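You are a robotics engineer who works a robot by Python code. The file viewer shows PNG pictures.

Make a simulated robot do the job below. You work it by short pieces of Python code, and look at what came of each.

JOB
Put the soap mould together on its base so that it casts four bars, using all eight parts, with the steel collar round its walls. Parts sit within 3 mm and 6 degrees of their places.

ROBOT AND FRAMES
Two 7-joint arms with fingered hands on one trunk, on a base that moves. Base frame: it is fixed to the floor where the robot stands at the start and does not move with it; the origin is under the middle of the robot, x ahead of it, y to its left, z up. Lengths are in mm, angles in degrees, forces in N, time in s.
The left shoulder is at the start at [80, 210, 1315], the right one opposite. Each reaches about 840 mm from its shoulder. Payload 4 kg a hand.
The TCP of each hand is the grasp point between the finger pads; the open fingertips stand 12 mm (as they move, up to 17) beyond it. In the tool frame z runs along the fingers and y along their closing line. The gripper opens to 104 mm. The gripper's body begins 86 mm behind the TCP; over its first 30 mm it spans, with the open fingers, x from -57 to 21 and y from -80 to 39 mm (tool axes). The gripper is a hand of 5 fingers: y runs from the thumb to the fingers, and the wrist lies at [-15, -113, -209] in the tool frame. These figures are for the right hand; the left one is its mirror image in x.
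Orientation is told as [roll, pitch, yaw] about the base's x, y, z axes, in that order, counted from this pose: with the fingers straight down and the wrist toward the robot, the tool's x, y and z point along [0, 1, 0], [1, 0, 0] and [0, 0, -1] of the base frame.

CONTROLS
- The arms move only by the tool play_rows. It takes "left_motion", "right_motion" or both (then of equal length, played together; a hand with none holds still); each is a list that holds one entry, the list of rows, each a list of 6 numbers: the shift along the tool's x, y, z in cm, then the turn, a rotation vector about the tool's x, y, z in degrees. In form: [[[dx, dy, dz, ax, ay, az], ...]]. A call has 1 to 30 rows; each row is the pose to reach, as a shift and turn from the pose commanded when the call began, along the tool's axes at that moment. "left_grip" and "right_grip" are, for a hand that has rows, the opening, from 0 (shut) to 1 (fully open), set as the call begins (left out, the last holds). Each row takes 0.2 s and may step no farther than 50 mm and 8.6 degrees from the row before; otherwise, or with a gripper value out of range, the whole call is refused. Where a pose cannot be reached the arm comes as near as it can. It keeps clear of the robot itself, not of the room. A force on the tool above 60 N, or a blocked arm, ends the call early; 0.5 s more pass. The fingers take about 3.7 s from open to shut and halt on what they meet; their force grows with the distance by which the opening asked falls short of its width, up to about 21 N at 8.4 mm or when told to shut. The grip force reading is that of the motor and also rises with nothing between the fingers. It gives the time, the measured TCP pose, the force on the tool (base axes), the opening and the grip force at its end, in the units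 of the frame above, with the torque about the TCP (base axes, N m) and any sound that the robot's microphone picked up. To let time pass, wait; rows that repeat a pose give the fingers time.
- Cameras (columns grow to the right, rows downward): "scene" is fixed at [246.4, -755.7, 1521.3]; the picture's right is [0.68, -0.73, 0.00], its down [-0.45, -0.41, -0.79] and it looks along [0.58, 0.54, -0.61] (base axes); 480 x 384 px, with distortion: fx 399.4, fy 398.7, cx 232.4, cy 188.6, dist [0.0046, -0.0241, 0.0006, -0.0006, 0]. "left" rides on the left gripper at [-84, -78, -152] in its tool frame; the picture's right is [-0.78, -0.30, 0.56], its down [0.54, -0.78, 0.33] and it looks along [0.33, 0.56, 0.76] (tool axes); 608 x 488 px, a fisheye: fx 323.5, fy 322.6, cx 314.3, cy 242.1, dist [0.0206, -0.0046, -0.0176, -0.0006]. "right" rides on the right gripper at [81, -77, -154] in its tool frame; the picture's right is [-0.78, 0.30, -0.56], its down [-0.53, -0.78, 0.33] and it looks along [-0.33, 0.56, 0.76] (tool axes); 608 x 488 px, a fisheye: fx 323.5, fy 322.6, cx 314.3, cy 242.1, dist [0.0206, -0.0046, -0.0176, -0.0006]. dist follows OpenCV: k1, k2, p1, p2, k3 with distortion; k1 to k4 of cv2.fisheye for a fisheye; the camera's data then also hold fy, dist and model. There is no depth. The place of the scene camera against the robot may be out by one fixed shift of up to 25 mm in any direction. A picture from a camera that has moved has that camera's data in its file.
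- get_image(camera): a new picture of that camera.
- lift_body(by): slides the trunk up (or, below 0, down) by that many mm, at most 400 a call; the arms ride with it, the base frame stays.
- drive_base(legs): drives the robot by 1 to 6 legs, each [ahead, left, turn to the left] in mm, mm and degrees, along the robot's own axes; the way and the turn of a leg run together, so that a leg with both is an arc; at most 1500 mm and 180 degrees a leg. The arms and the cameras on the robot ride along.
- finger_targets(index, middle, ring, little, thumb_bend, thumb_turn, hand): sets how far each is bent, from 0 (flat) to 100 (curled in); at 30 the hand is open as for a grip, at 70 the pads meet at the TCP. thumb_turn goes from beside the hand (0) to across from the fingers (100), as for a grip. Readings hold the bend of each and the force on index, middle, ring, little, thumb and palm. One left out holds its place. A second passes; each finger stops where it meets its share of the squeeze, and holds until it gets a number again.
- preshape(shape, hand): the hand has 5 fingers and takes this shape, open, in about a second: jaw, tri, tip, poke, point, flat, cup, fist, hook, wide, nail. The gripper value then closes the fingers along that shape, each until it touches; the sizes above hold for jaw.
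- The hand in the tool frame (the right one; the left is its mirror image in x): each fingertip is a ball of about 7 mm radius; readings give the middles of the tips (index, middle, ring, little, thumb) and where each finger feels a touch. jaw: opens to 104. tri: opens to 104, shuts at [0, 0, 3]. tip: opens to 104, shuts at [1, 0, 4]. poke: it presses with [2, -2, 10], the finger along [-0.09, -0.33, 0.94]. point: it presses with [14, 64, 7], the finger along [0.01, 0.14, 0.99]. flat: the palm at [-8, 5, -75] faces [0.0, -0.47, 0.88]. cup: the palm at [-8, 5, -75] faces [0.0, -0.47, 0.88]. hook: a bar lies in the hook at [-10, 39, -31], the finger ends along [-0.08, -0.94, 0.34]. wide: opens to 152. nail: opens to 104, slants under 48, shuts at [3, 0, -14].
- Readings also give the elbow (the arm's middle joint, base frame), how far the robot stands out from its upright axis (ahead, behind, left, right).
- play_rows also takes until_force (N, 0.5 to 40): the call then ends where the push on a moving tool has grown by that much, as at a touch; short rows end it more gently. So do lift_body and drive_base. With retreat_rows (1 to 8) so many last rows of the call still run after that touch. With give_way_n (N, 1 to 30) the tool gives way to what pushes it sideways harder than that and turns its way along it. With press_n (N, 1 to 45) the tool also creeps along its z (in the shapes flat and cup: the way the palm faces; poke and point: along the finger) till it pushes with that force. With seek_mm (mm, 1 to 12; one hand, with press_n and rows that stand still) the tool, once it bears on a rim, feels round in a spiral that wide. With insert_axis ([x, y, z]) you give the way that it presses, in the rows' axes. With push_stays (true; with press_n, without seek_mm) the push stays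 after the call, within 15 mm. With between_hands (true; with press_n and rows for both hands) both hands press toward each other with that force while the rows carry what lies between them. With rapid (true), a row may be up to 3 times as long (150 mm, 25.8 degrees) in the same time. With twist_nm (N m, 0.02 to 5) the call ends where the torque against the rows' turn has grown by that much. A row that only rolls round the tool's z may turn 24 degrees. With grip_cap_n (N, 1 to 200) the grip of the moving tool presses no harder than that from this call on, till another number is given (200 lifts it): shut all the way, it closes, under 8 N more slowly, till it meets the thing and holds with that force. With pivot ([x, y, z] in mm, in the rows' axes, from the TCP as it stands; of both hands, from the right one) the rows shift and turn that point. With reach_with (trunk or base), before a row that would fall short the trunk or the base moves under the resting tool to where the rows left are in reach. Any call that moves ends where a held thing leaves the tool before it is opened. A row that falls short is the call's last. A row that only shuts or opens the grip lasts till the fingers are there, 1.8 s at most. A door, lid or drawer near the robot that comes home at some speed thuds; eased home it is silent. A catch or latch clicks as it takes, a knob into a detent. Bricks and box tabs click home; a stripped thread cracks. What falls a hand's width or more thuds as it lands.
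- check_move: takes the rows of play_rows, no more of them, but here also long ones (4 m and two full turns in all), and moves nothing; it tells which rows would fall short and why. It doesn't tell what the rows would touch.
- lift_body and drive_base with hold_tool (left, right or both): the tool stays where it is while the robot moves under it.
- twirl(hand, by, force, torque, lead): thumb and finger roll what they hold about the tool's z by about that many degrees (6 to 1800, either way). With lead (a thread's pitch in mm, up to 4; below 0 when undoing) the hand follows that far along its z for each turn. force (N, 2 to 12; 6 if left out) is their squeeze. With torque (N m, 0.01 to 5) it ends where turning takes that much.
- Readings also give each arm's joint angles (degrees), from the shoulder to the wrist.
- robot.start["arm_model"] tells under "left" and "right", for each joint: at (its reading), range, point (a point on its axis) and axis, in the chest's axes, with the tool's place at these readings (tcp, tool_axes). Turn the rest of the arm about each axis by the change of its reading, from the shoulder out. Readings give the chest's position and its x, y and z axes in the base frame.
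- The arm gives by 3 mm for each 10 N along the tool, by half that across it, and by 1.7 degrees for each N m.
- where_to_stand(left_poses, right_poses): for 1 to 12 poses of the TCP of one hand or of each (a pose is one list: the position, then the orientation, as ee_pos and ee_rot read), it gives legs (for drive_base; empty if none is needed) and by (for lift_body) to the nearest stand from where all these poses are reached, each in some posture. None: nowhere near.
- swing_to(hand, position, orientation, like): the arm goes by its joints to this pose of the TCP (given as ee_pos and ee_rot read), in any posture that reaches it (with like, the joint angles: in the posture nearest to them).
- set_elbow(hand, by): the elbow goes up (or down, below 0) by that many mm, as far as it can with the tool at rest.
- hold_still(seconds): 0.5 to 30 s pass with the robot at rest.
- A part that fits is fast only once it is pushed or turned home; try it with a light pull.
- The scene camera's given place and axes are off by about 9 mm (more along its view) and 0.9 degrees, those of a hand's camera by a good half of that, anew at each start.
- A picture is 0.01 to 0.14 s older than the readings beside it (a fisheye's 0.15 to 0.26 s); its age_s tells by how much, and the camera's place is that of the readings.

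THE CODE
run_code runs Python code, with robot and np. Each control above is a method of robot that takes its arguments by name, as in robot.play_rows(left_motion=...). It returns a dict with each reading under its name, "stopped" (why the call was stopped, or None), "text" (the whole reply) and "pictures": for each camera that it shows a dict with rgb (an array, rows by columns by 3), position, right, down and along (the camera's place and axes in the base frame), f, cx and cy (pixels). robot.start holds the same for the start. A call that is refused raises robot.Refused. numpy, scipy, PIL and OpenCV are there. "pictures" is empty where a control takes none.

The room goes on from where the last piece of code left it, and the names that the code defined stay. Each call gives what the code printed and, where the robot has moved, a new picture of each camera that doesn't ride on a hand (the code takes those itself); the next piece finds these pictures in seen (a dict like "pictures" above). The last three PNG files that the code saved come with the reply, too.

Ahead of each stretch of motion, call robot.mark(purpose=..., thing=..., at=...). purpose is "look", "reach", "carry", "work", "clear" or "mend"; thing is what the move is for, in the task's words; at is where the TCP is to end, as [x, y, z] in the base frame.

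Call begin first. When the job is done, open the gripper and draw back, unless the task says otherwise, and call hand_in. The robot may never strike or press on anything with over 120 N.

Request:
begin()

```text
The code runs in /workdir/runs/start0.
time: 0.0
left_ee_pos: [560.7, 26.7, 1147.5]
left_ee_rot: [0.0, 0.1, 0.1]
left_wrist_force: [0.2, -0.7, -1.8]
left_torque: [-0.01, -0.02, -0.02]
left_gripper_width: 103.8
left_finger_force: 0.0
left_shape: jaw
left_bend: [30.0, 30.0, 30.0, 30.0, 30.0, 97.0]
left_finger forces: [0.0, 0.1, 0.0, 0.0, 0.1, 0.0]
left_fingertips: [[-6.1, 57.7, 2.8], [10.9, 59.2, 3.9], [28.3, 60.3, 0.8], [42.6, 57.3, -18.3], [0.0, -58.9, 1.8]]
left_joint angles: [-14.2, 53.0, -14.9, 88.3, -4.2, -106.6, 24.5]
left_elbow: [303.8, 156.1, 1120.4]
right_ee_pos: [401.2, -324.2, 1087.8]
right_ee_rot: [-0.1, 0.2, 0.0]
right_wrist_force: [1.0, 0.4, 0.0]
right_torque: [0.0, 0.01, 0.0]
right_gripper_width: 103.7
right_finger_force: 0.1
right_shape: jaw
right_bend: [30.0, 30.0, 30.0, 30.0, 30.0, 97.0]
right_finger forces: [0.0, 0.0, 0.1, 0.0, 0.0, 0.1]
right_fingertips: [[5.9, 58.1, 2.5], [-10.6, 58.8, 4.5], [-27.7, 58.5, 0.5], [-43.1, 56.9, -19.0], [0.1, -59.2, 1.9]]
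right_joint angles: [27.4, 23.6, 5.2, 124.9, 18.8, -115.0, -19.6]
right_elbow: [169.1, -256.1, 1033.9]
trunk travel left (down, up): [-690.0, 150.0]
robot x, y, heading: [1.4, 0.5, 0.2]
stands out: [637.0, 270.0, 287.0, 386.0]
chest position: [3.7, -1.9, 1315.0]
chest axes: [[1.0, 0.0, -0.0025], [0.0, 1.0, 0.0008], [0.0025, -0.0008, 1.0]]
at 0 s; pictures: scene
```

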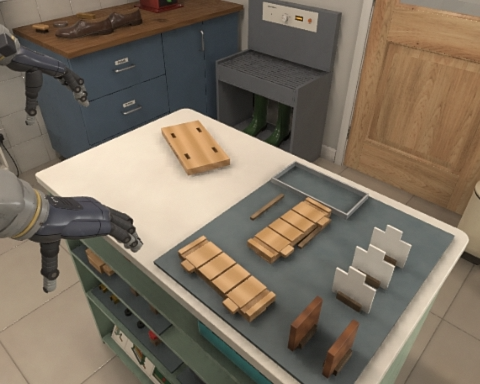

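```python
from PIL import Image
import cv2, json
print(robot.start.keys())
def save(img,name,scale=1):
    im=Image.fromarray(img)
    if scale!=1: im=im.resize((int(im.width*scale),int(im.height*scale)),Image.LANCZOS)
    im.save(name)
P={}
for c in ['scene','left','right']:
    r=robot.get_image(camera=c)
    p=r['pictures'][c]; P[c]=p
    print(c,{k:v for k,v in p.items() if k!='rgb'})
save(P['scene']['rgb'],'scene.png',3)
save(P['left']['rgb'],'left.png',2)
save(P['right']['rgb'],'right.png',2)
print(robot.start['arm_model'])
```

```text
dict_keys(['stopped', 'text', 'time', 'left_ee_pos', 'left_ee_rot', 'left_wrist_force', 'left_torque', 'left_gripper_width', 'left_finger_force', 'left_shape', 'left_bend', 'left_finger forces', 'left_fingertips', 'left_joint angles', 'left_elbow', 'right_ee_pos', 'right_ee_rot', 'right_wrist_force', 'right_torque', 'right_gripper_width', 'right_finger_force', 'right_shape', 'right_bend', 'right_finger forces', 'right_fingertips', 'right_joint angles', 'right_elbow', 'trunk travel left (down, up)', 'robot x, y, heading', 'stands out', 'chest position', 'chest axes', 'pictures', 'arm_model'])
scene {'position': array([ 246.4, -755.7, 1521.3]), 'right': array([ 0.6781, -0.735 ,  0.    ]), 'down': array([-0.4466, -0.4121, -0.7942]), 'along': array([ 0.5837,  0.5385, -0.6077]), 'f': 399.4, 'cx': 232.4, 'cy': 188.6, 'fy': 398.7, 'dist': array([ 0.0046, -0.0241,  0.0006, -0.0006,  0.    ]), 'model': 'radial', 'age_s': 0.128}
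left {'position': array([ 482.5,  -56. , 1298.1]), 'right': array([-0.2973, -0.7752, -0.5574]), 'down': array([-0.7768,  0.5358, -0.3308]), 'along': array([ 0.5551,  0.3346, -0.7615]), 'f': 323.5, 'cx': 314.3, 'cy': 242.1, 'fy': 322.6, 'dist': array([ 0.0206, -0.0046, -0.0176, -0.0006]), 'model': 'fisheye', 'age_s': 0.162}
right {'position': array([ 324. , -242.2, 1242.1]), 'right': array([ 0.2981, -0.7761,  0.5558]), 'down': array([-0.7773, -0.5353, -0.3306]), 'along': array([ 0.5541, -0.3334, -0.7628]), 'f': 323.5, 'cx': 314.3, 'cy': 242.1, 'fy': 322.6, 'dist': array([ 0.0206, -0.0046, -0.0176, -0.0006]), 'model': 'fisheye', 'age_s': 0.177}
{'left': {'at': [-14.19, 53.0, -14.9, 88.29, -4.16, -106.59, 24.5], 'range': [[-107.0, 107.0], [-66.0, 124.0], [-147.0, 147.0], [2.0, 147.0], [-164.0, 164.0], [-115.0, 115.0], [-172.0, 172.0]], 'point': [[76.5, 211.1, 70.1], [76.7, 211.0, 0.1], [146.5, 193.3, -53.8], [299.5, 160.0, -195.2], [334.3, 125.5, -110.3], [440.8, 44.6, 43.7], [483.1, 44.5, -12.0]], 'axis': [[-0.0025, 0.0008, 1.0], [-0.2451, -0.9695, 0.0001], [-0.7758, 0.1962, 0.5997], [-0.3864, -0.8991, -0.2056], [-0.5218, 0.3969, -0.7551], [-0.3303, -0.9101, -0.2502], [-0.6049, 0.0005, 0.7963]], 'slides': [False, False, False, False, False, False, False], 'tcp': [555.1, 29.4, -165.0], 'tool_axes': [[0.0, 1.0, -0.0007], [1.0, 0.0, 0.0038], [0.0038, -0.0007, -1.0]]}, 'right': {'at': [27.39, 23.65, 5.2, 124.92, 18.78, -115.01, -19.63], 'range': [[-107.0, 107.0], [-66.0, 124.0], [-147.0, 147.0], [2.0, 147.0], [-164.0, 164.0], [-115.0, 115.0], [-172.0, 172.0]], 'point': [[76.5, -208.9, 70.5], [76.7, -209.0, 0.5], [109.0, -225.7, -81.9], [168.9, -254.6, -282.1], [194.9, -275.0, -189.8], [281.4, -337.0, -15.7], [323.7, -337.0, -71.4]], 'axis': [[0.0025, -0.0008, -1.0], [-0.4601,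 -0.8879, -0.0005], [0.3584, -0.1852, -0.915], [-0.5319, -0.846, -0.0371], [0.4239, -0.3039, 0.8532], [-0.2676, -0.942, -0.2026], [0.605, -0.0006, -0.7962]], 'slides': [False, False, False, False, False, False, False], 'tcp': [395.7, -322.1, -224.5], 'tool_axes': [[0.0001, 1.0, -0.0008], [1.0, -0.0001, 0.004], [0.004, -0.0008, -1.0]]}}
at 0 s; pictures: scene.png, left.png, right.png
```

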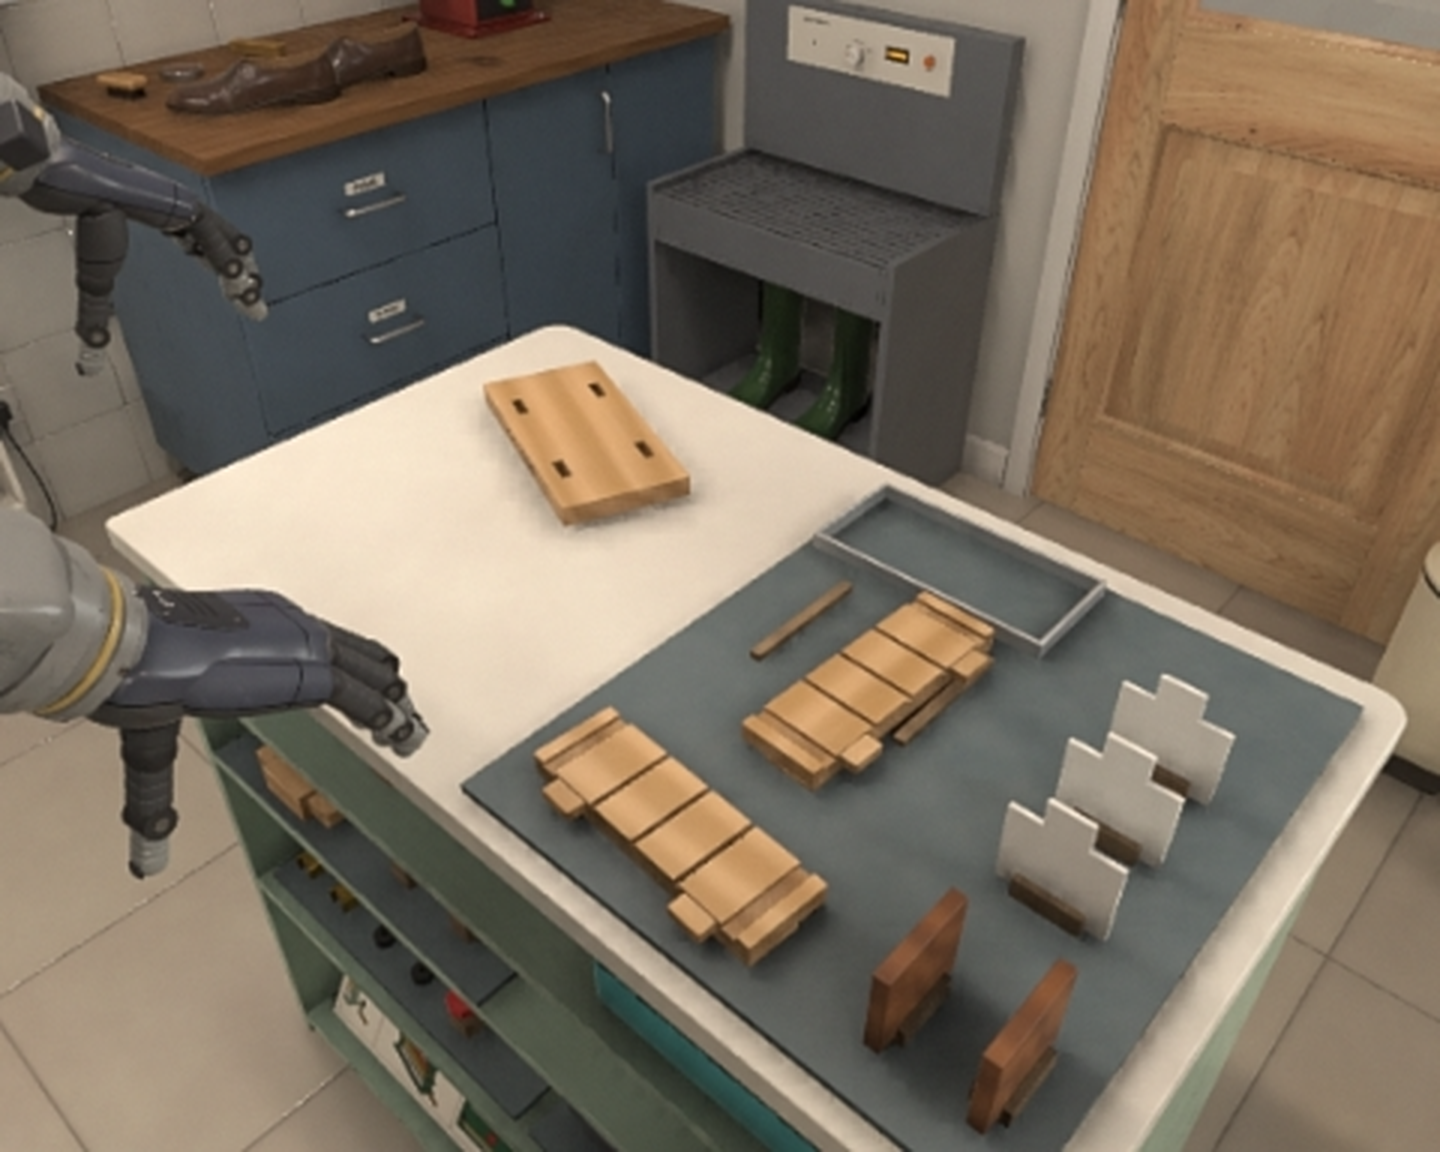

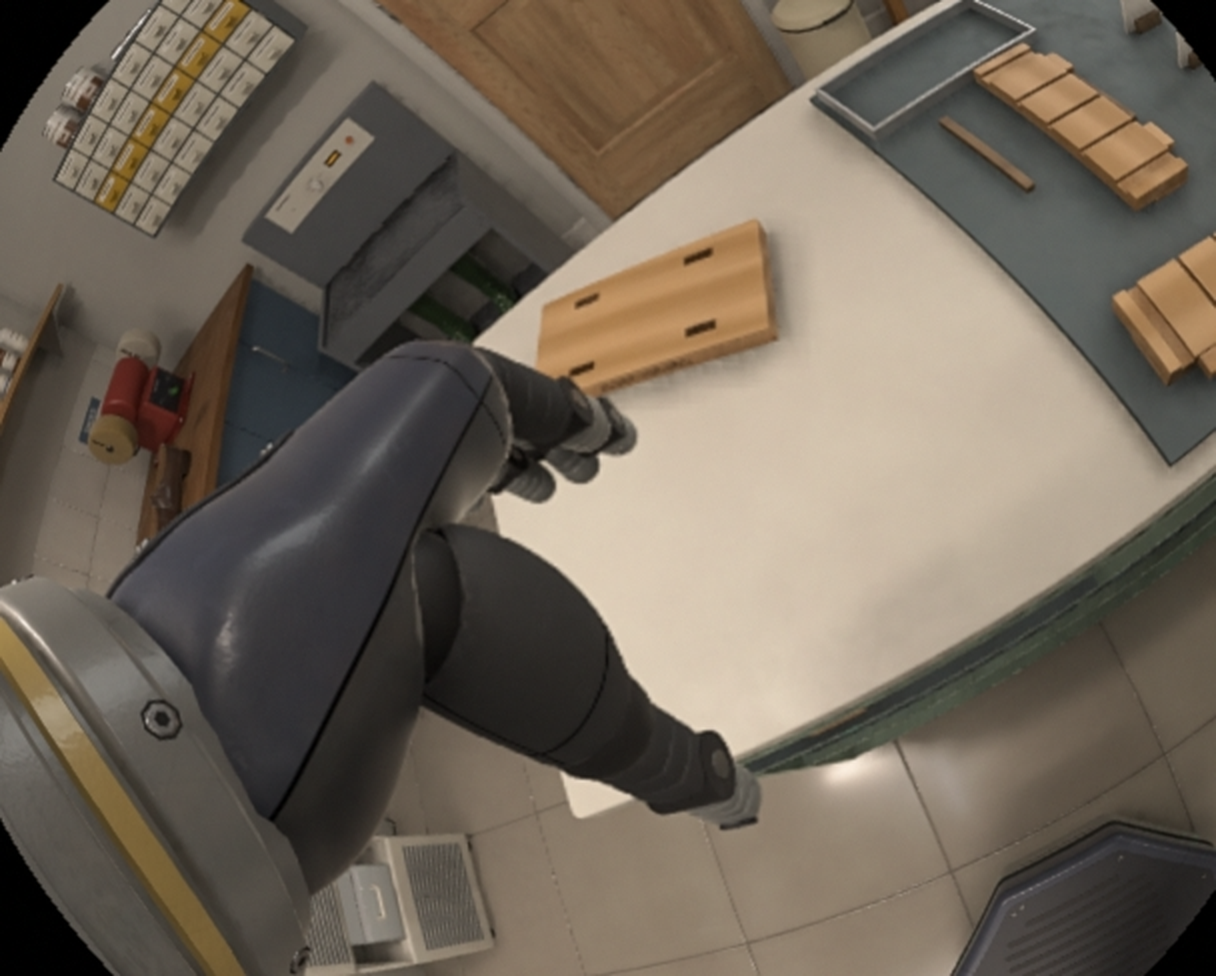

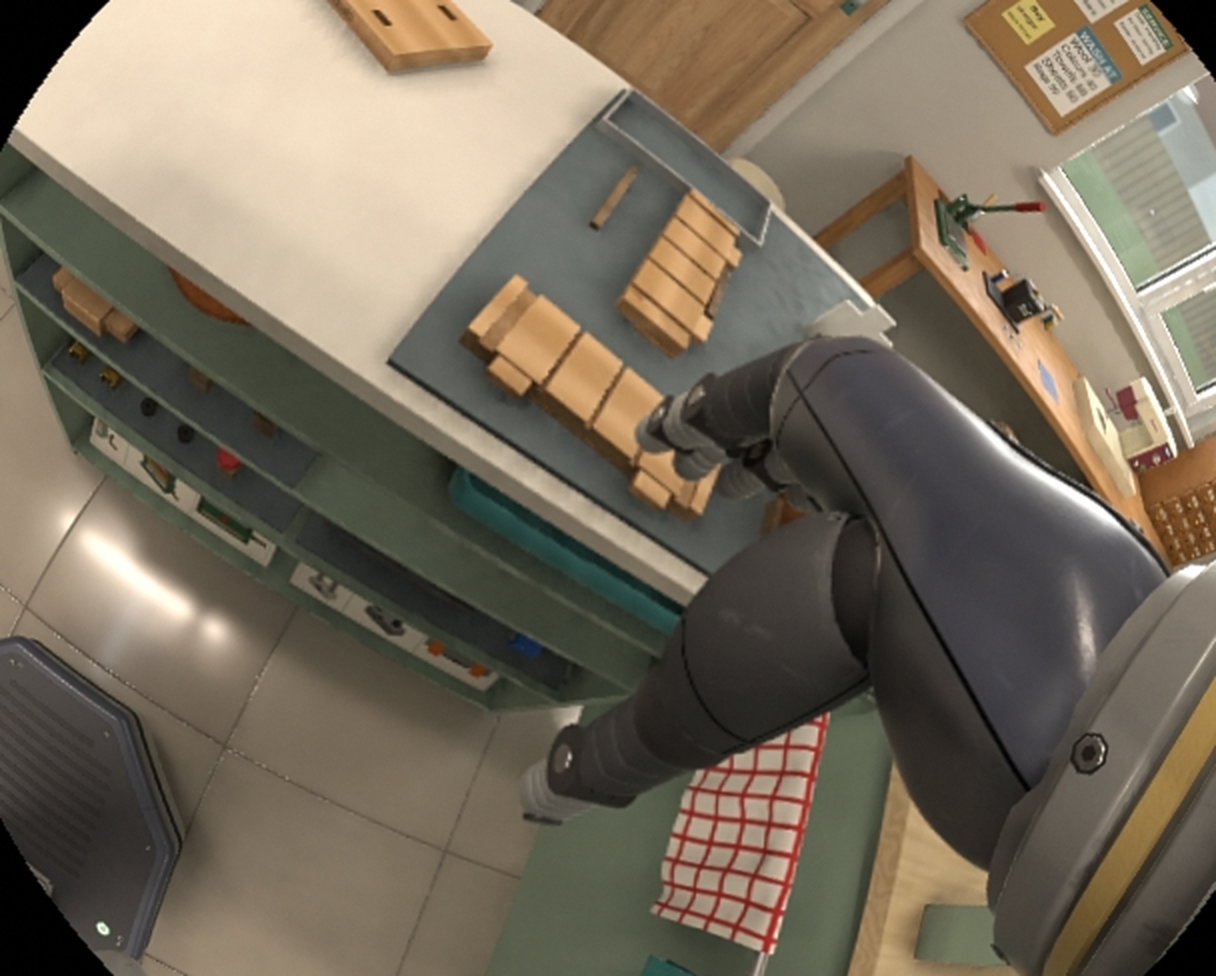

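```python
def ray(p,uv):
    uv=np.array(uv,float).reshape(-1,1,2)
    K=np.array([[p['f'],0,p['cx']],[0,p['fy'],p['cy']],[0,0,1]])
    if p['model']=='fisheye':
        n=cv2.fisheye.undistortPoints(uv,K,np.array(p['dist'],float))
    else:
        n=cv2.undistortPoints(uv,K,np.array(p['dist'],float))
    n=n.reshape(-1,2)
    d=n[:,:1]*p['right']+n[:,1:]*p['down']+p['along']
    return d/np.linalg.norm(d,axis=1,keepdims=True)
def proj(p,X):
    X=np.array(X,float).reshape(-1,3)-p['position']
    c=np.stack([X@p['right'],X@p['down'],X@p['along']],1)
    K=np.array([[p['f'],0,p['cx']],[0,p['fy'],p['cy']],[0,0,1]])
    if p['model']=='fisheye':
        r=np.hypot(c[:,0],c[:,1]); th=np.arctan2(r,c[:,2]); k=p['dist']
        td=th*(1+k[0]*th**2+k[1]*th**4+k[2]*th**6+k[3]*th**8)
        s=td/np.maximum(r,1e-9)
        return np.stack([p['f']*c[:,0]*s+p['cx'],p['fy']*c[:,1]*s+p['cy']],1)
    uv,_=cv2.projectPoints(c.reshape(-1,1,3),np.zeros(3),np.zeros(3),K,np.array(p['dist'],float))
    return uv.reshape(-1,2)
def onz(p,uv,z):
    d=ray(p,uv); t=(z-p['position'][2])/d[:,2]
    return p['position']+d*t[:,None]
def tri(obs):
    A=np.zeros((3,3));b=np.zeros(3);ds=[]
    for p,uv in obs:
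        d=ray(p,uv)[0];M=np.eye(3)-np.outer(d,d);A+=M;b+=M@p['position'];ds.append((M,p['position']))
    X=np.linalg.solve(A,b)
    return X,[round(float(np.linalg.norm(M@(X-o))),1) for M,o in ds]
from PIL import ImageDraw
def crop(p,box,name,scale=8,grid=10,pts=None,lines=None):
    x0,y0,x1,y1=box
    rgb=p['rgb'] if isinstance(p,dict) else p
    im=Image.fromarray(rgb).crop(box).resize(((x1-x0)*scale,(y1-y0)*scale),Image.BICUBIC)
    d=ImageDraw.Draw(im)
    f=lambda u,v:((u-x0+.5)*scale,(v-y0+.5)*scale)
    if grid:
        for u in range((x0//grid+1)*grid,x1,grid):
            X=f(u,0)[0]; d.line([(X,0),(X,8)],fill=(255,255,0)); d.text((X+2,8),str(u),fill=(255,255,0))
            for v in range((y0//grid+1)*grid,y1,grid):
                Y=f(0,v)[1]; d.ellipse([X-1,Y-1,X+1,Y+1],fill=(0,255,255))
        for v in range((y0//grid+1)*grid,y1,grid):
            Y=f(0,v)[1]; d.line([(0,Y),(8,Y)],fill=(255,255,0)); d.text((10,Y-5),str(v),fill=(255,255,0))
    if pts is not None:
        for u,v in pts:
            X,Y=f(u,v); d.ellipse([X-2,Y-2,X+2,Y+2],outline=(255,0,0))
    if lines is not None:
        for L in lines:
            d.line([f(*q) for q in L],fill=(255,0,0),width=1)
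    im.save(name)
# average several scene pics to cut grain
def avg(cam,n=6):
    ps=[robot.get_image(camera=cam)['pictures'][cam] for i in range(n)]
    p=dict(ps[-1]); p['rgb']=np.clip(np.mean([q['rgb'].astype(float) for q in ps],0)+.5,0,255).astype(np.uint8)
    return p
S0=avg('scene',8);L0=avg('left',6);R0=avg('right',6)
crop(S0,(235,155,375,275),'a.png',9)
crop(S0,(165,225,290,330),'b.png',10)
crop(S0,(275,215,425,384),'c.png',7)
```

```text
at 0 s; pictures: a.png, b.png, c.png
```

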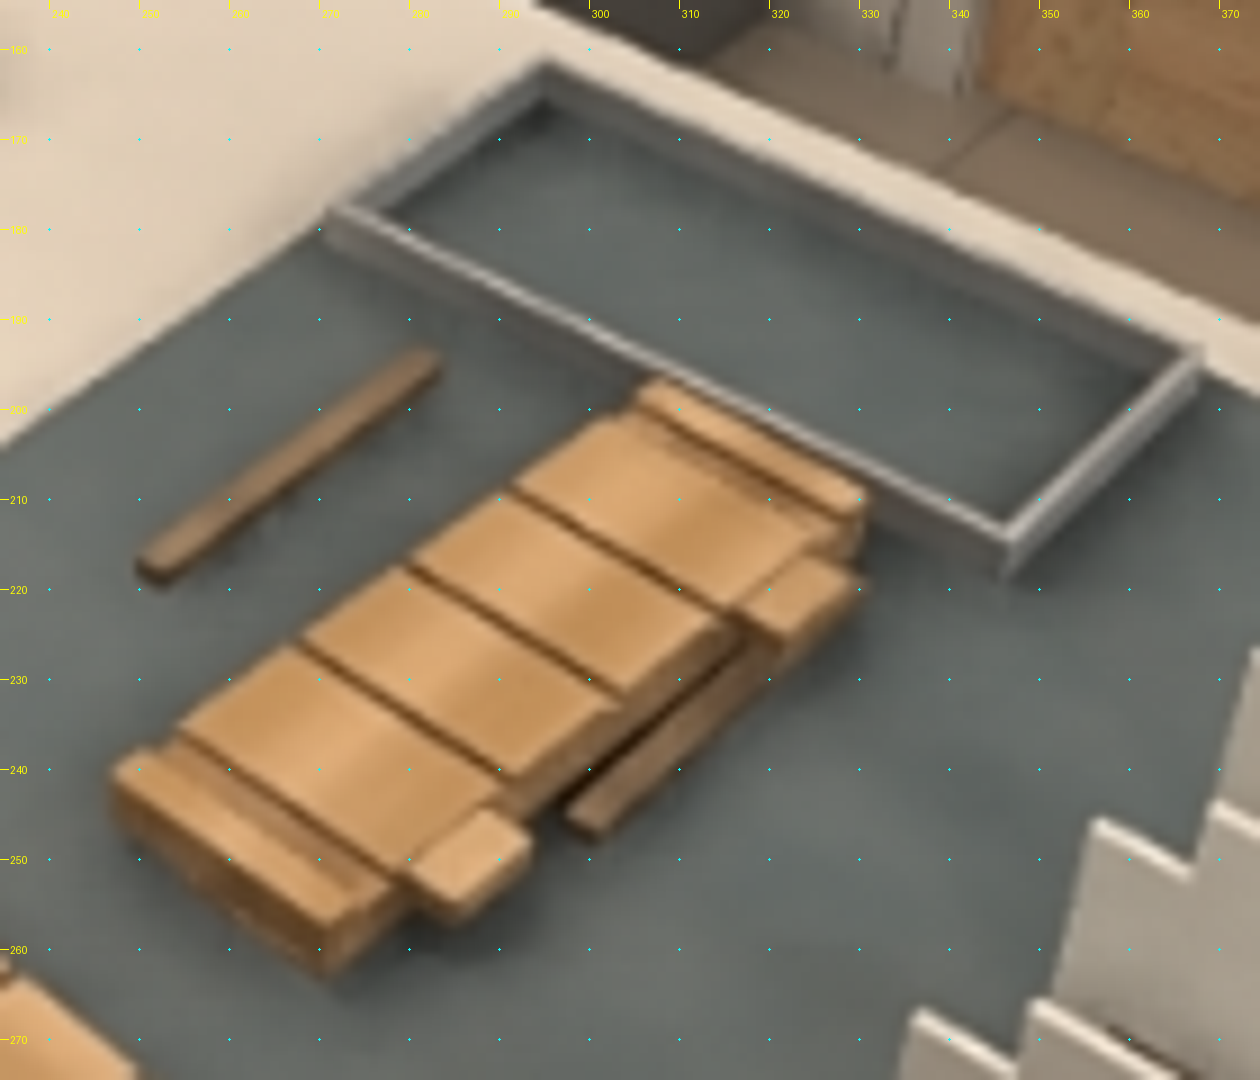

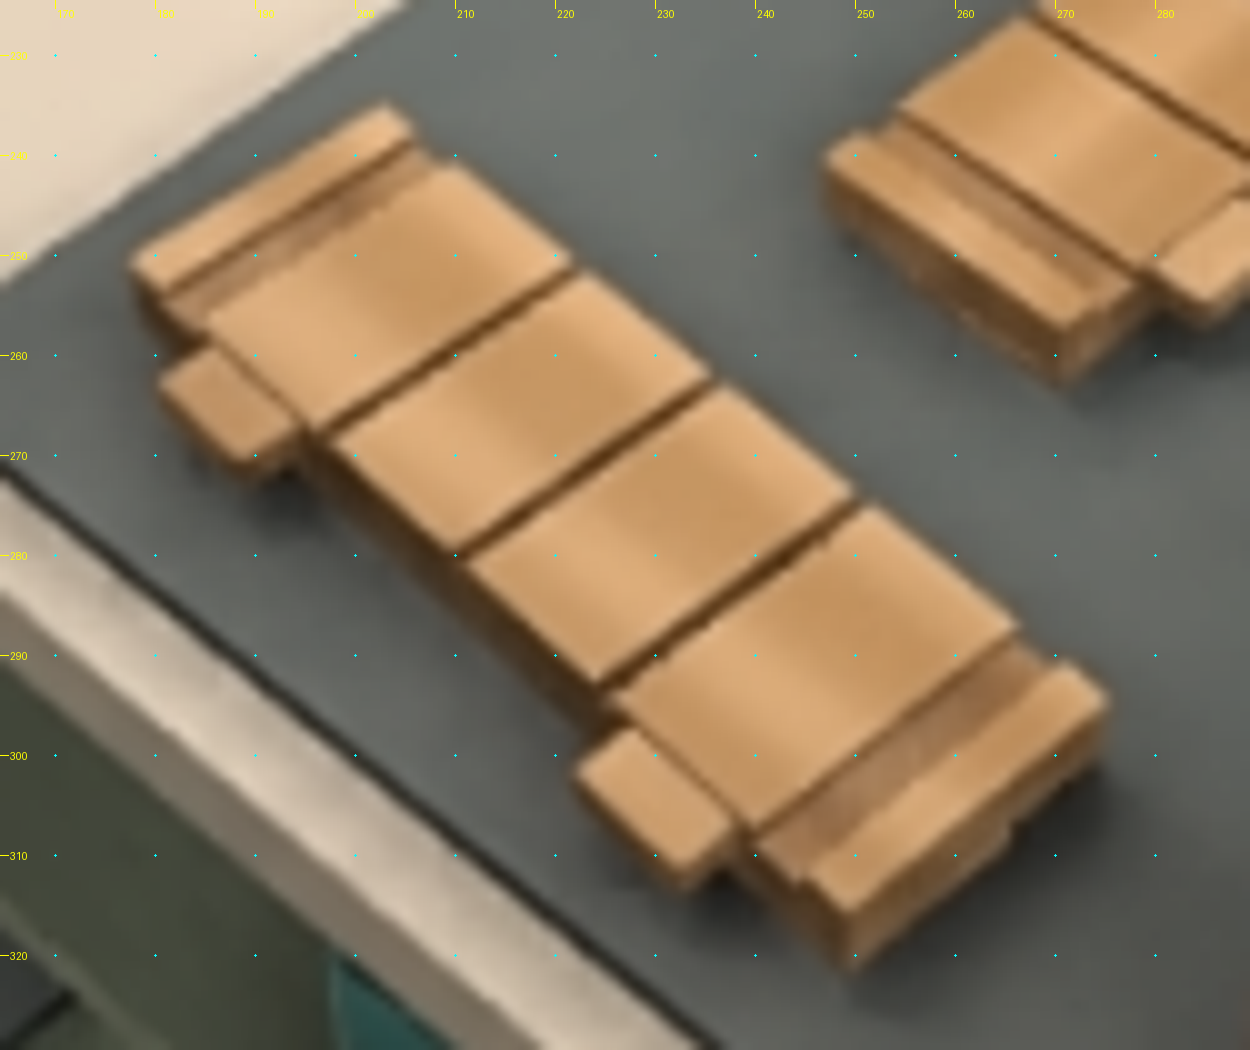

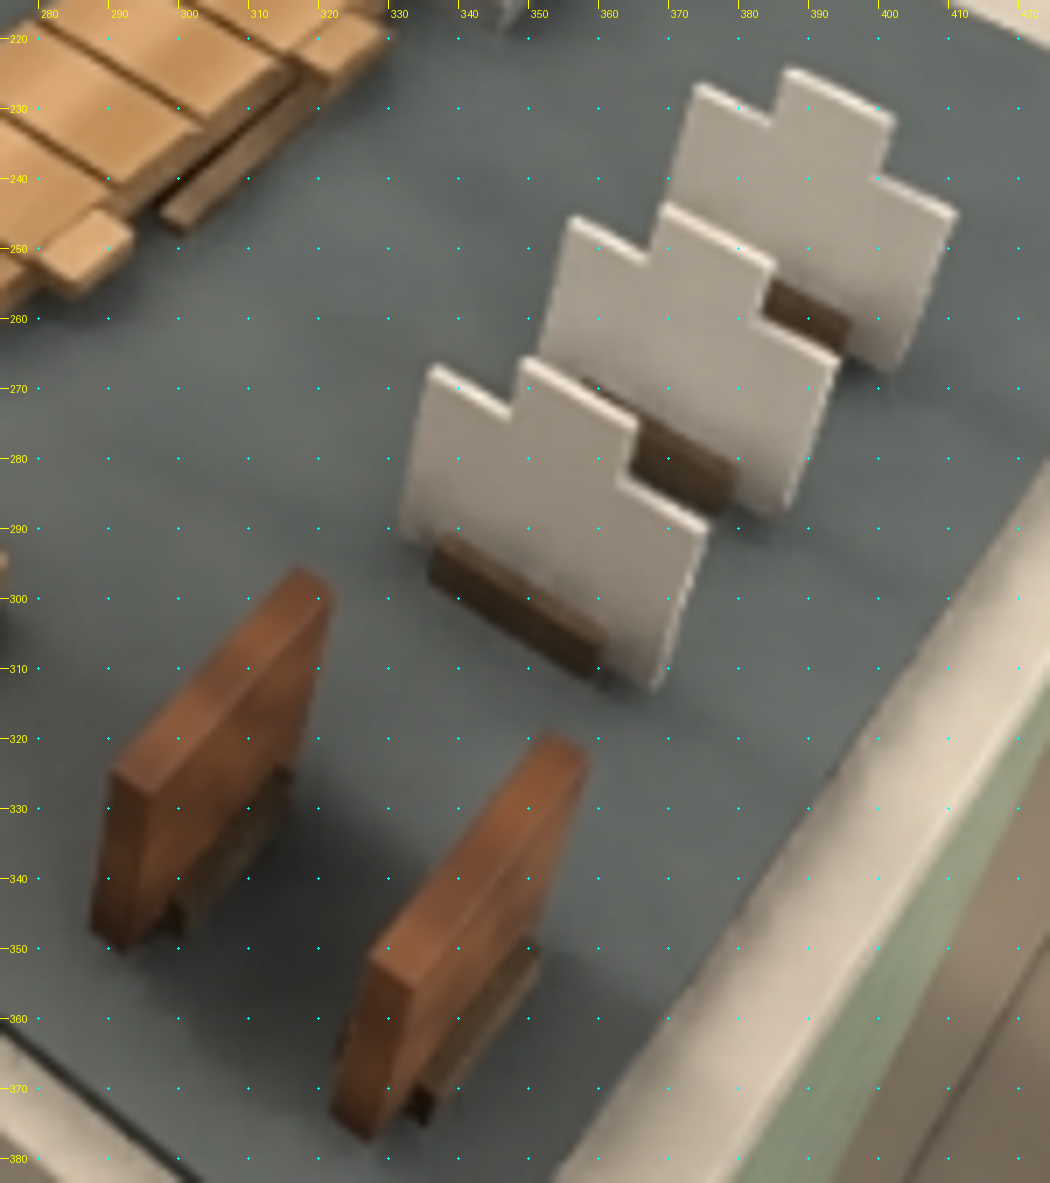

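```python
crop(R0,(220,125,370,270),'a.png',8)
crop(R0,(285,35,400,185),'b.png',8)
crop(L0,(395,0,608,200),'c.png',6)
```

```text
at 0 s; pictures: a.png, b.png, c.png
```

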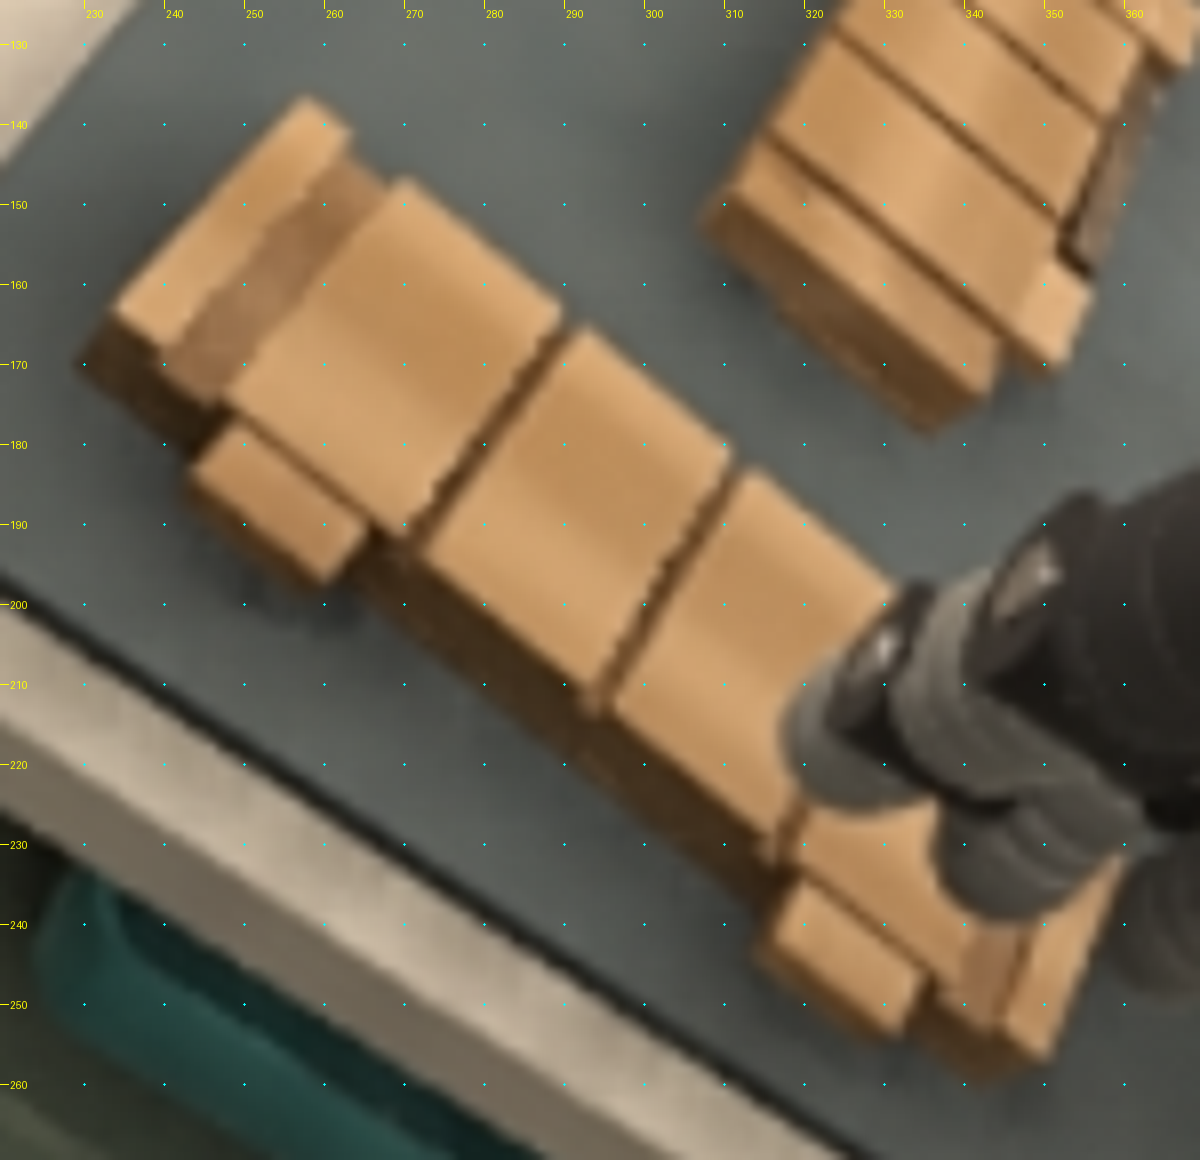

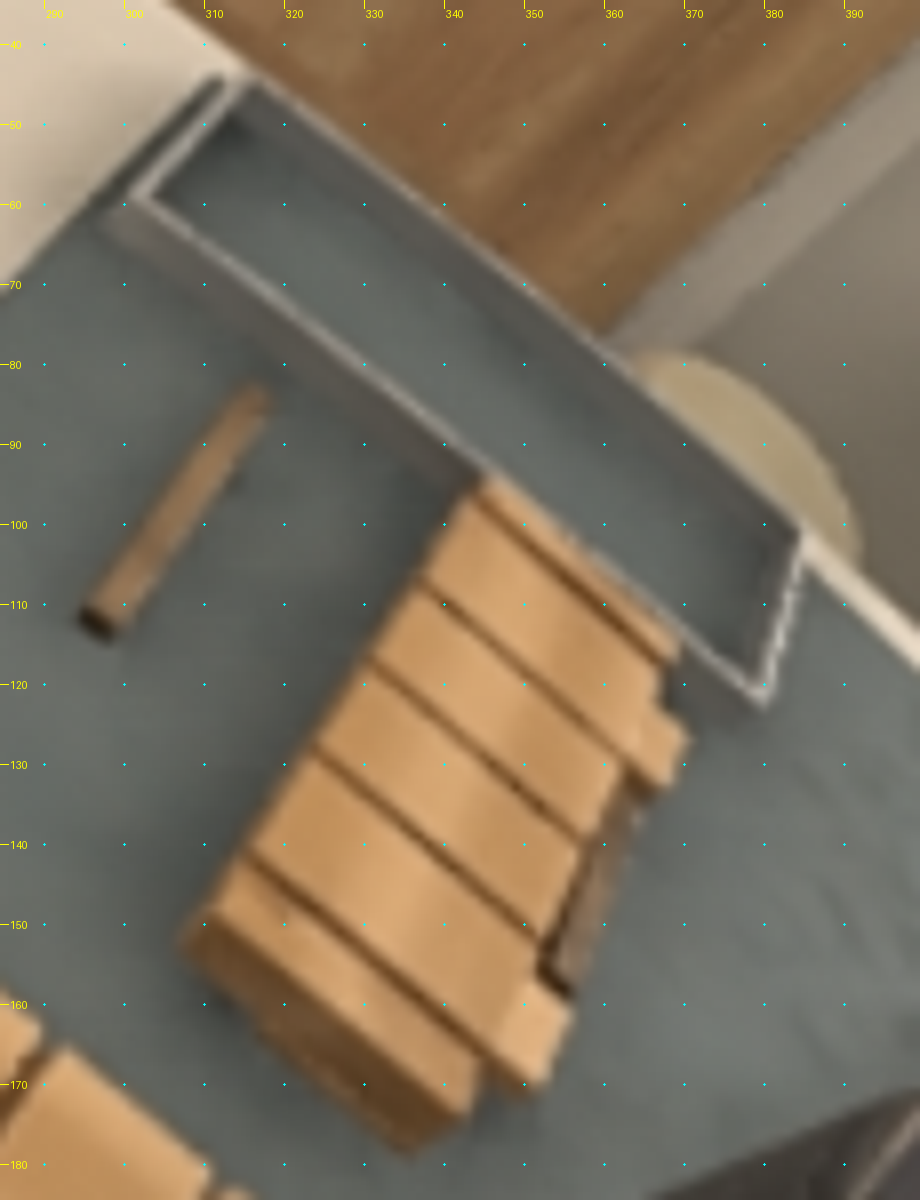

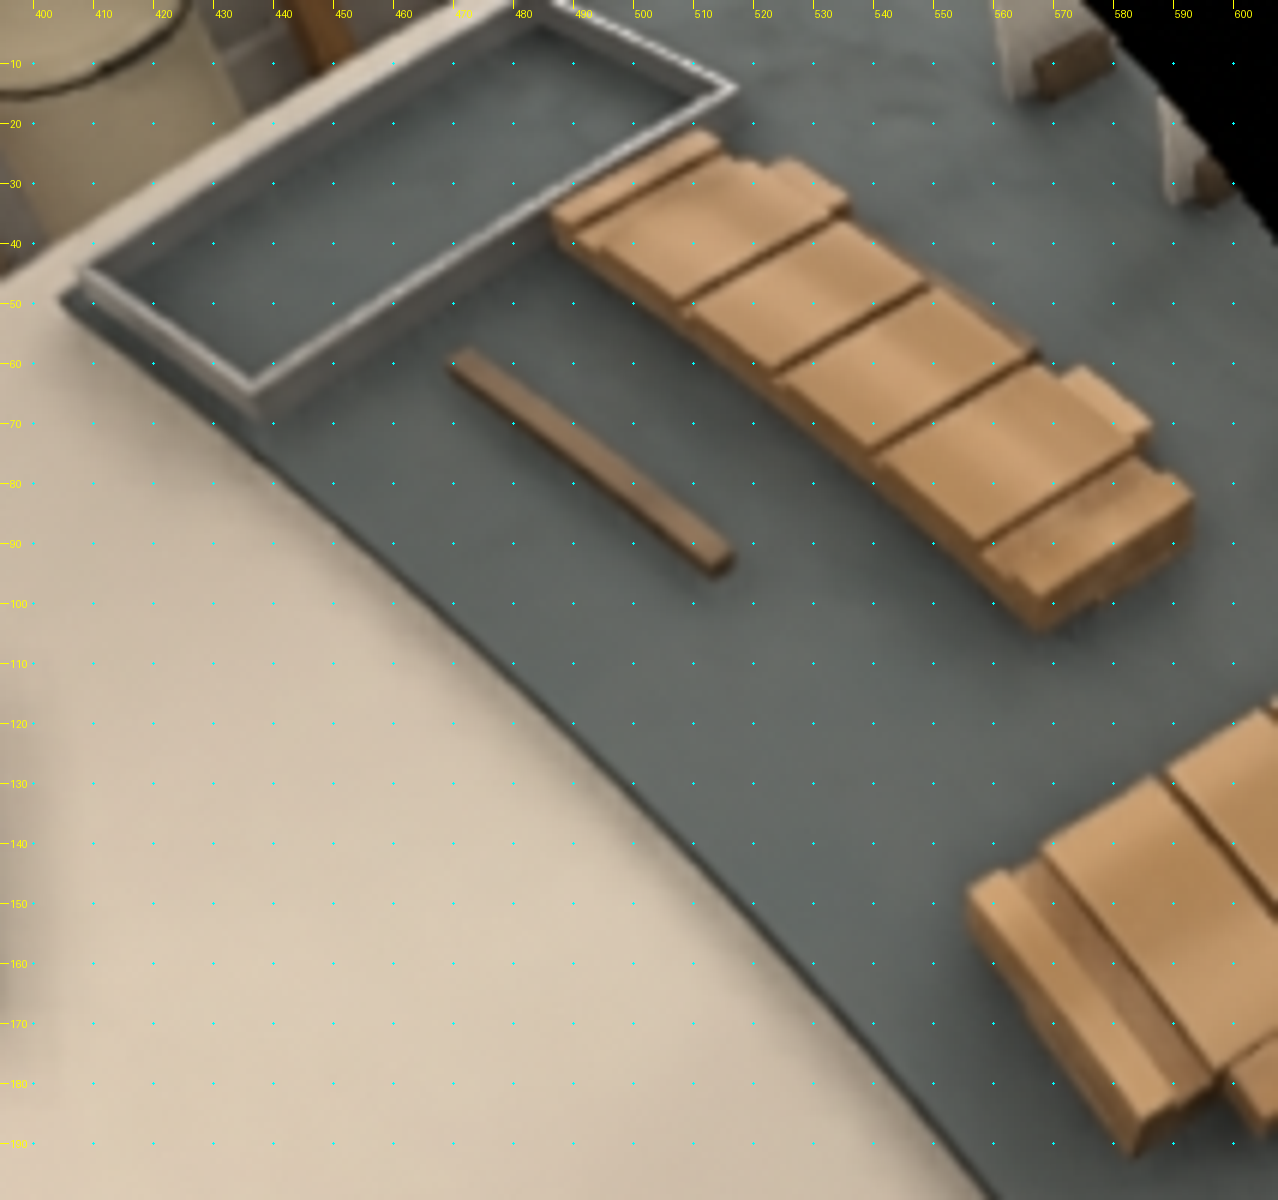

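```python
crop(S0,(150,110,240,185),'a.png',12)
crop(R0,(155,0,260,50),'b.png',11)
crop(L0,(260,100,400,210),'c.png',9)
```

```text
at 0 s; pictures: a.png, b.png, c.png
```

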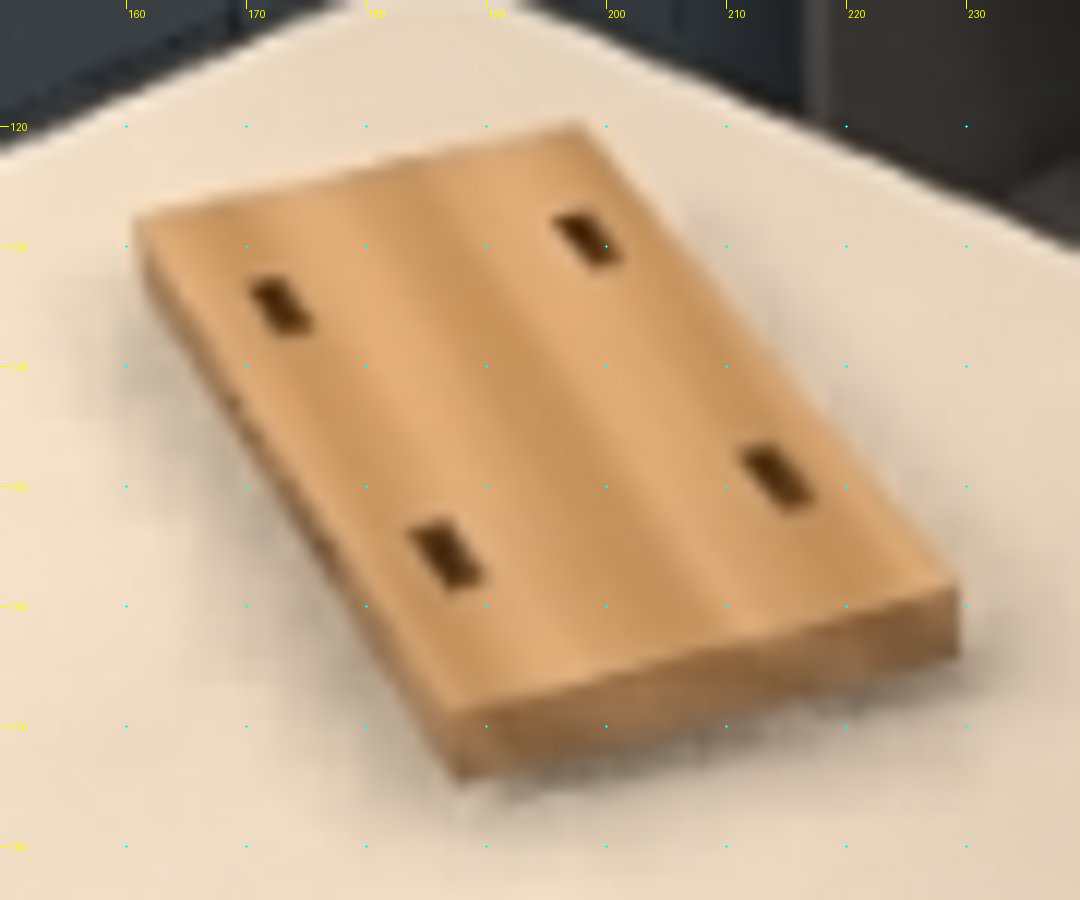

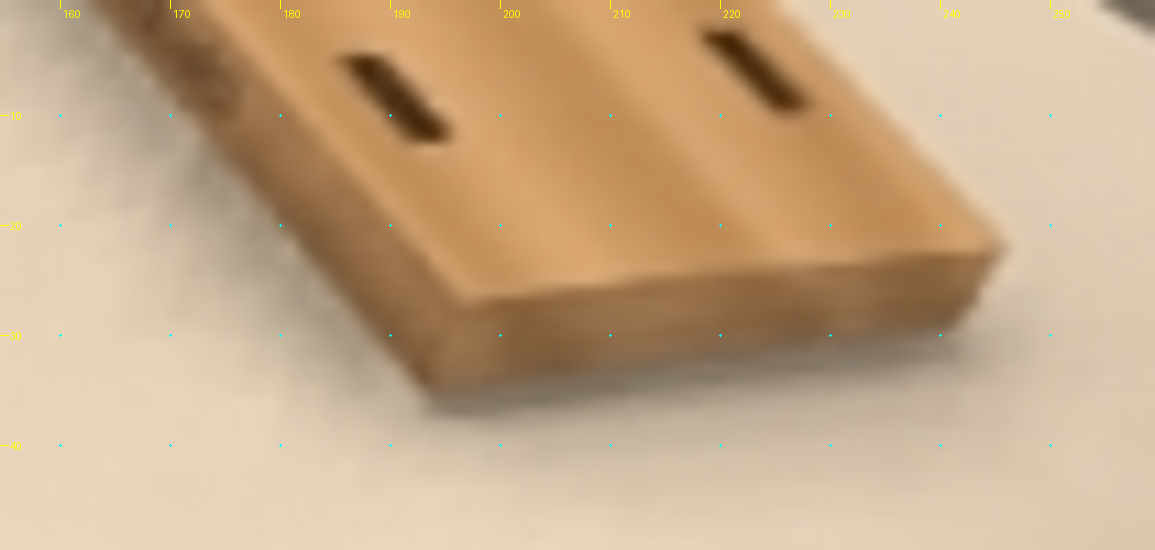

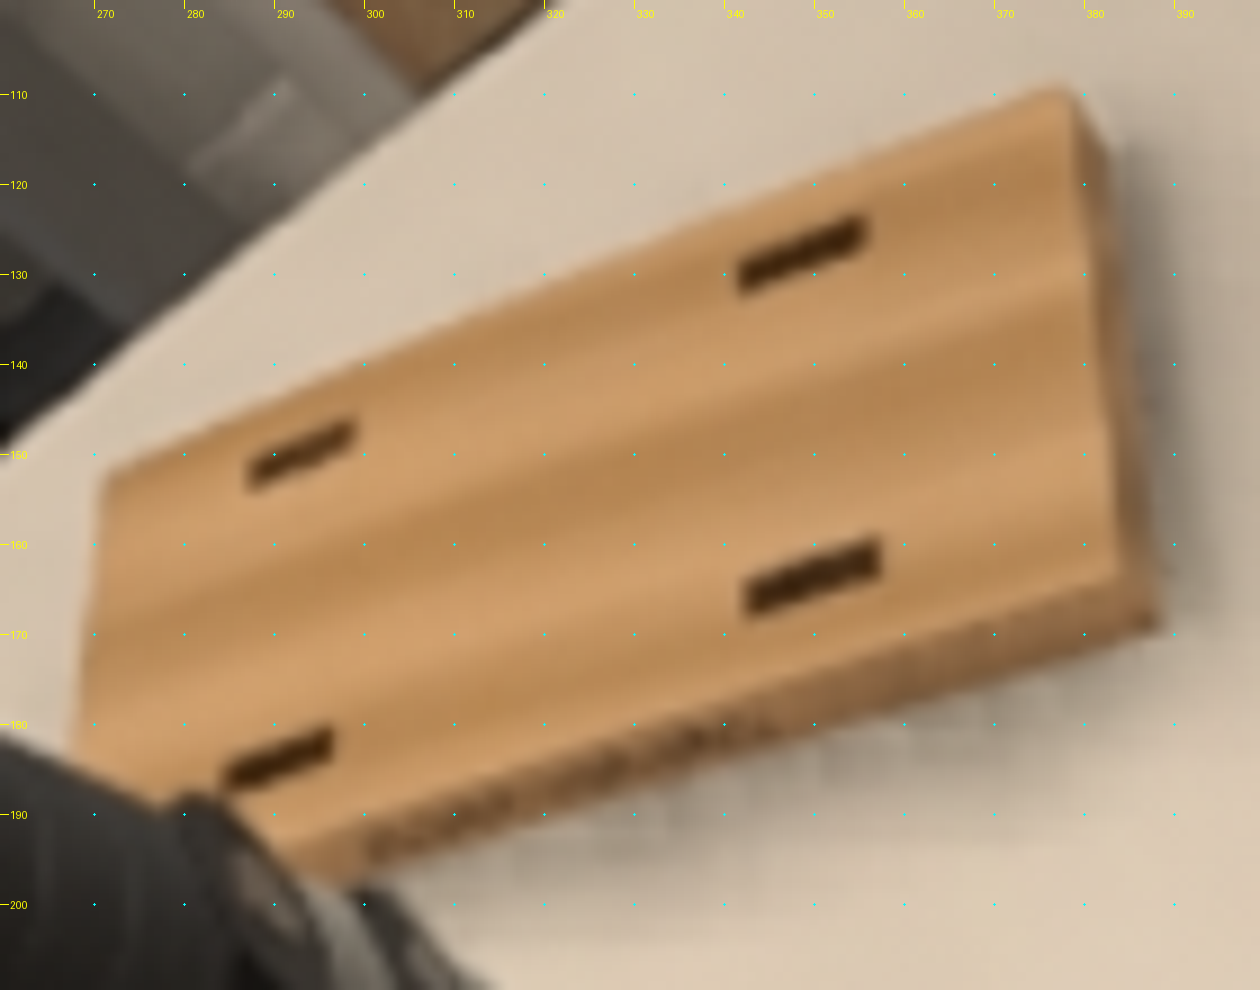

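```python
from scipy.optimize import least_squares
from scipy.spatial.transform import Rotation as Ro
F={
'w1A':dict(S=(202.9,234.7),R=(257.8,136.3),L=(555.8,147.2)),
'w1B':dict(S=(177.6,250.6),R=(233.8,162.8),L=(583.7,196.5)),
'w1C':dict(S=(249.3,315.3),R=(350.2,257)),
'w2nt':dict(S=(247,240.3),R=(310.8,148.3),L=(567.5,99)),
'w2nb':dict(S=(271.3,257.3),R=(342.8,174),L=(593.3,81.5)),
'w2ft':dict(S=(308.3,196.3),R=(345.5,93.8),L=(486.5,34.8)),
'w2fb':dict(S=(331,209.3),R=(369.6,115.8),L=(511.3,20.7)),
'cnl':dict(S=(271.0,177.6),R=(300.7,59),L=(436.3,65.0)),
'cfl':dict(S=(295.3,161.0),R=(315,43.6),L=(407.2,44.3)),
'cnr':dict(S=(346.7,215.2),R=(380.2,122.7),L=(517.6,14)),
'cfr':dict(S=(368.2,194),R=(385.3,101.3)),
'bnr':dict(S=(186.9,168.7),R=(196.8,26.8),L=(383.8,163.3)),
'bfr':dict(S=(229.4,157.9),R=(246.2,21.9),L=(378,108.7)),
'bfl':dict(S=(197.7,119.5),L=(270.8,152.2)),
'bnr_low':dict(S=(187.9,175.2),R=(193.6,35.8),L=(388.6,169.4)),
'mnr':dict(S=(186.7,155.7),R=(190.4,8.5),L=(349.8,163.7)),
'mfr':dict(S=(214.2,149.3),R=(223.1,6.1),L=(348.6,127.8)),
'mnl':dict(S=(172.8,134.9),L=(290.5,184)),
'mfl':dict(S=(198.4,129.4),L=(293,150)),
'matnl':dict(S=(153.3,262.2),R=(193.8,180.3),L=(584.7,232.6)),
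'matfl':dict(R=(311.5,43.8),L=(404,49.5)),
'stickn':dict(S=(251,217.3),R=(296.8,111.5),L=(515.3,93.3)),
}
C0={'S':S0,'L':L0,'R':R0}
for k,o in F.items():
    X,e=tri([(C0[c],uv) for c,uv in o.items()]); print(k,X.round(1),e)
def adj(p,d):
    q=dict(p); R=Ro.from_rotvec(np.radians(d[3:6])).as_matrix()
    q['position']=p['position']+d[:3]
    for k in('right','down','along'): q[k]=R@p[k]
    return q
keys=list(F)
x0=np.concatenate([np.zeros(18)]+[tri([(C0[c],uv) for c,uv in F[k].items()])[0] for k in keys])
def res(x):
    C={c:adj(C0[c],x[6*i:6*i+6]) for i,c in enumerate('SLR')}
    r=list(x[:3]/12)+list(x[3:6]/.6)+list(x[6:9]/3)+list(x[9:12]/.35)+list(x[12:15]/3)+list(x[15:18]/.35)
    X={k:x[18+3*i:21+3*i] for i,k in enumerate(keys)}
    for k in keys:
        for c,uv in F[k].items(): r+=list((proj(C[c],X[k])[0]-uv)/.5)
    for g in(['cnl','cfl','cnr','cfr'],['bnr','bfr','bfl','mnr','mfr','mnl','mfl'],['matnl','matfl'],['w1B','w1C','w2nb','w2fb'],['w1A','w2nt','w2ft']):
        z=np.array([X[k][2] for k in g]); r+=list((z-z.mean())/.5)
    return np.array(r)
s=least_squares(res,x0); print(s.cost,s.x[:18].round(2))
X0={k:s.x[18+3*i:21+3*i] for i,k in enumerate(keys)}
for k in keys: print(k,X0[k].round(1))
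CA={c:adj(C0[c],s.x[6*i:6*i+6]) for i,c in enumerate('SLR')}
```

```text
w1A [ 679.7 -258.1  892.4] [6.3, 12.1, 7.6]
w1B [ 609.  -248.4  886.3] [7.8, 9.9, 9.3]
w1C [ 604.3 -470.8  873.3] [2.9, 2.9]
w2nt [ 735.  -341.7  889.3] [6.2, 12.7, 8.6]
w2nb [ 733.2 -413.1  888.7] [5.7, 12.4, 8.7]
w2ft [ 956.  -354.1  889.5] [6.7, 14.5, 10.2]
w2fb [ 951.6 -424.8  890. ] [5.3, 12.8, 9.2]
cnl [ 963.3 -229.6  884.5] [5.9, 13.6, 8.9]
cfl [1076.5 -229.4  882.1] [6.1, 14.7, 9.9]
cnr [ 967.6 -459.7  883.8] [5.8, 14.1, 9.7]
cfr [1109.4 -453.1  863.9] [2.4, 2.4]
bnr [831.8 -35.6 889.6] [5.5, 11.3, 6.6]
bfr [951.7 -85.2 888.5] [5.9, 12.4, 8.0]
bfl [1048.7  142.8  893. ] [1.6, 1.6]
bnr_low [833.8 -35.9 866.7] [5.1, 10.9, 6.5]
mnr [876.1  13.9 889.3] [5.2, 11.3, 6.9]
mfr [956.7 -18.9 887.8] [5.4, 12.2, 7.7]
mnl [924.9 125.  893.7] [1.2, 1.2]
mfl [1005.    93.3  892.2] [1.4, 1.4]
matnl [ 566.4 -219.6  865.9] [6.1, 10.9, 6.4]
matfl [1034.9 -213.2  899. ] [5.4, 5.4]
stickn [ 809.4 -289.2  876.9] [6.6, 13.4, 8.8]
106.2891712857655 [ 5.670e+00  2.343e+01  2.970e+00 -2.000e-01  4.200e-01 -1.400e-01
  2.210e+00  1.610e+00  8.000e-02  3.100e-01  2.000e-02  5.800e-01
 -2.560e+00 -3.070e+00 -2.700e-01 -2.000e-02 -4.500e-01 -5.100e-01]
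w1A [ 676.9 -253.6  899.8]
w1B [ 604.3 -243.5  897.4]
w1C [ 588.9 -462.7  897.7]
w2nt [ 729.2 -335.   899.3]
w2nb [ 728.  -405.1  897.7]
w2ft [ 945.5 -347.4  899.2]
w2fb [ 943.3 -417.   897.8]
cnl [ 955.4 -225.5  892.3]
cfl [1064.3 -225.3  892.1]
cnr [ 958.4 -451.1  892.3]
cfr [1065.4 -450.4  892.2]
bnr [826.4 -34.8 897.5]
bfr [942.7 -83.9 897.4]
bfl [1041.4  149.8  897.4]
bnr_low [828.2 -35.2 875.3]
mnr [869.8  13.8 897.5]
mfr [947.3 -18.9 897.4]
mnl [920.  131.9 897.5]
mfl [997.5 100.2 897.4]
matnl [ 564.8 -215.9  875.9]
matfl [1079.6 -217.7  876. ]
stickn [ 802.8 -283.8  886.1]
at 0 s; pictures: none, as the robot has not moved
```

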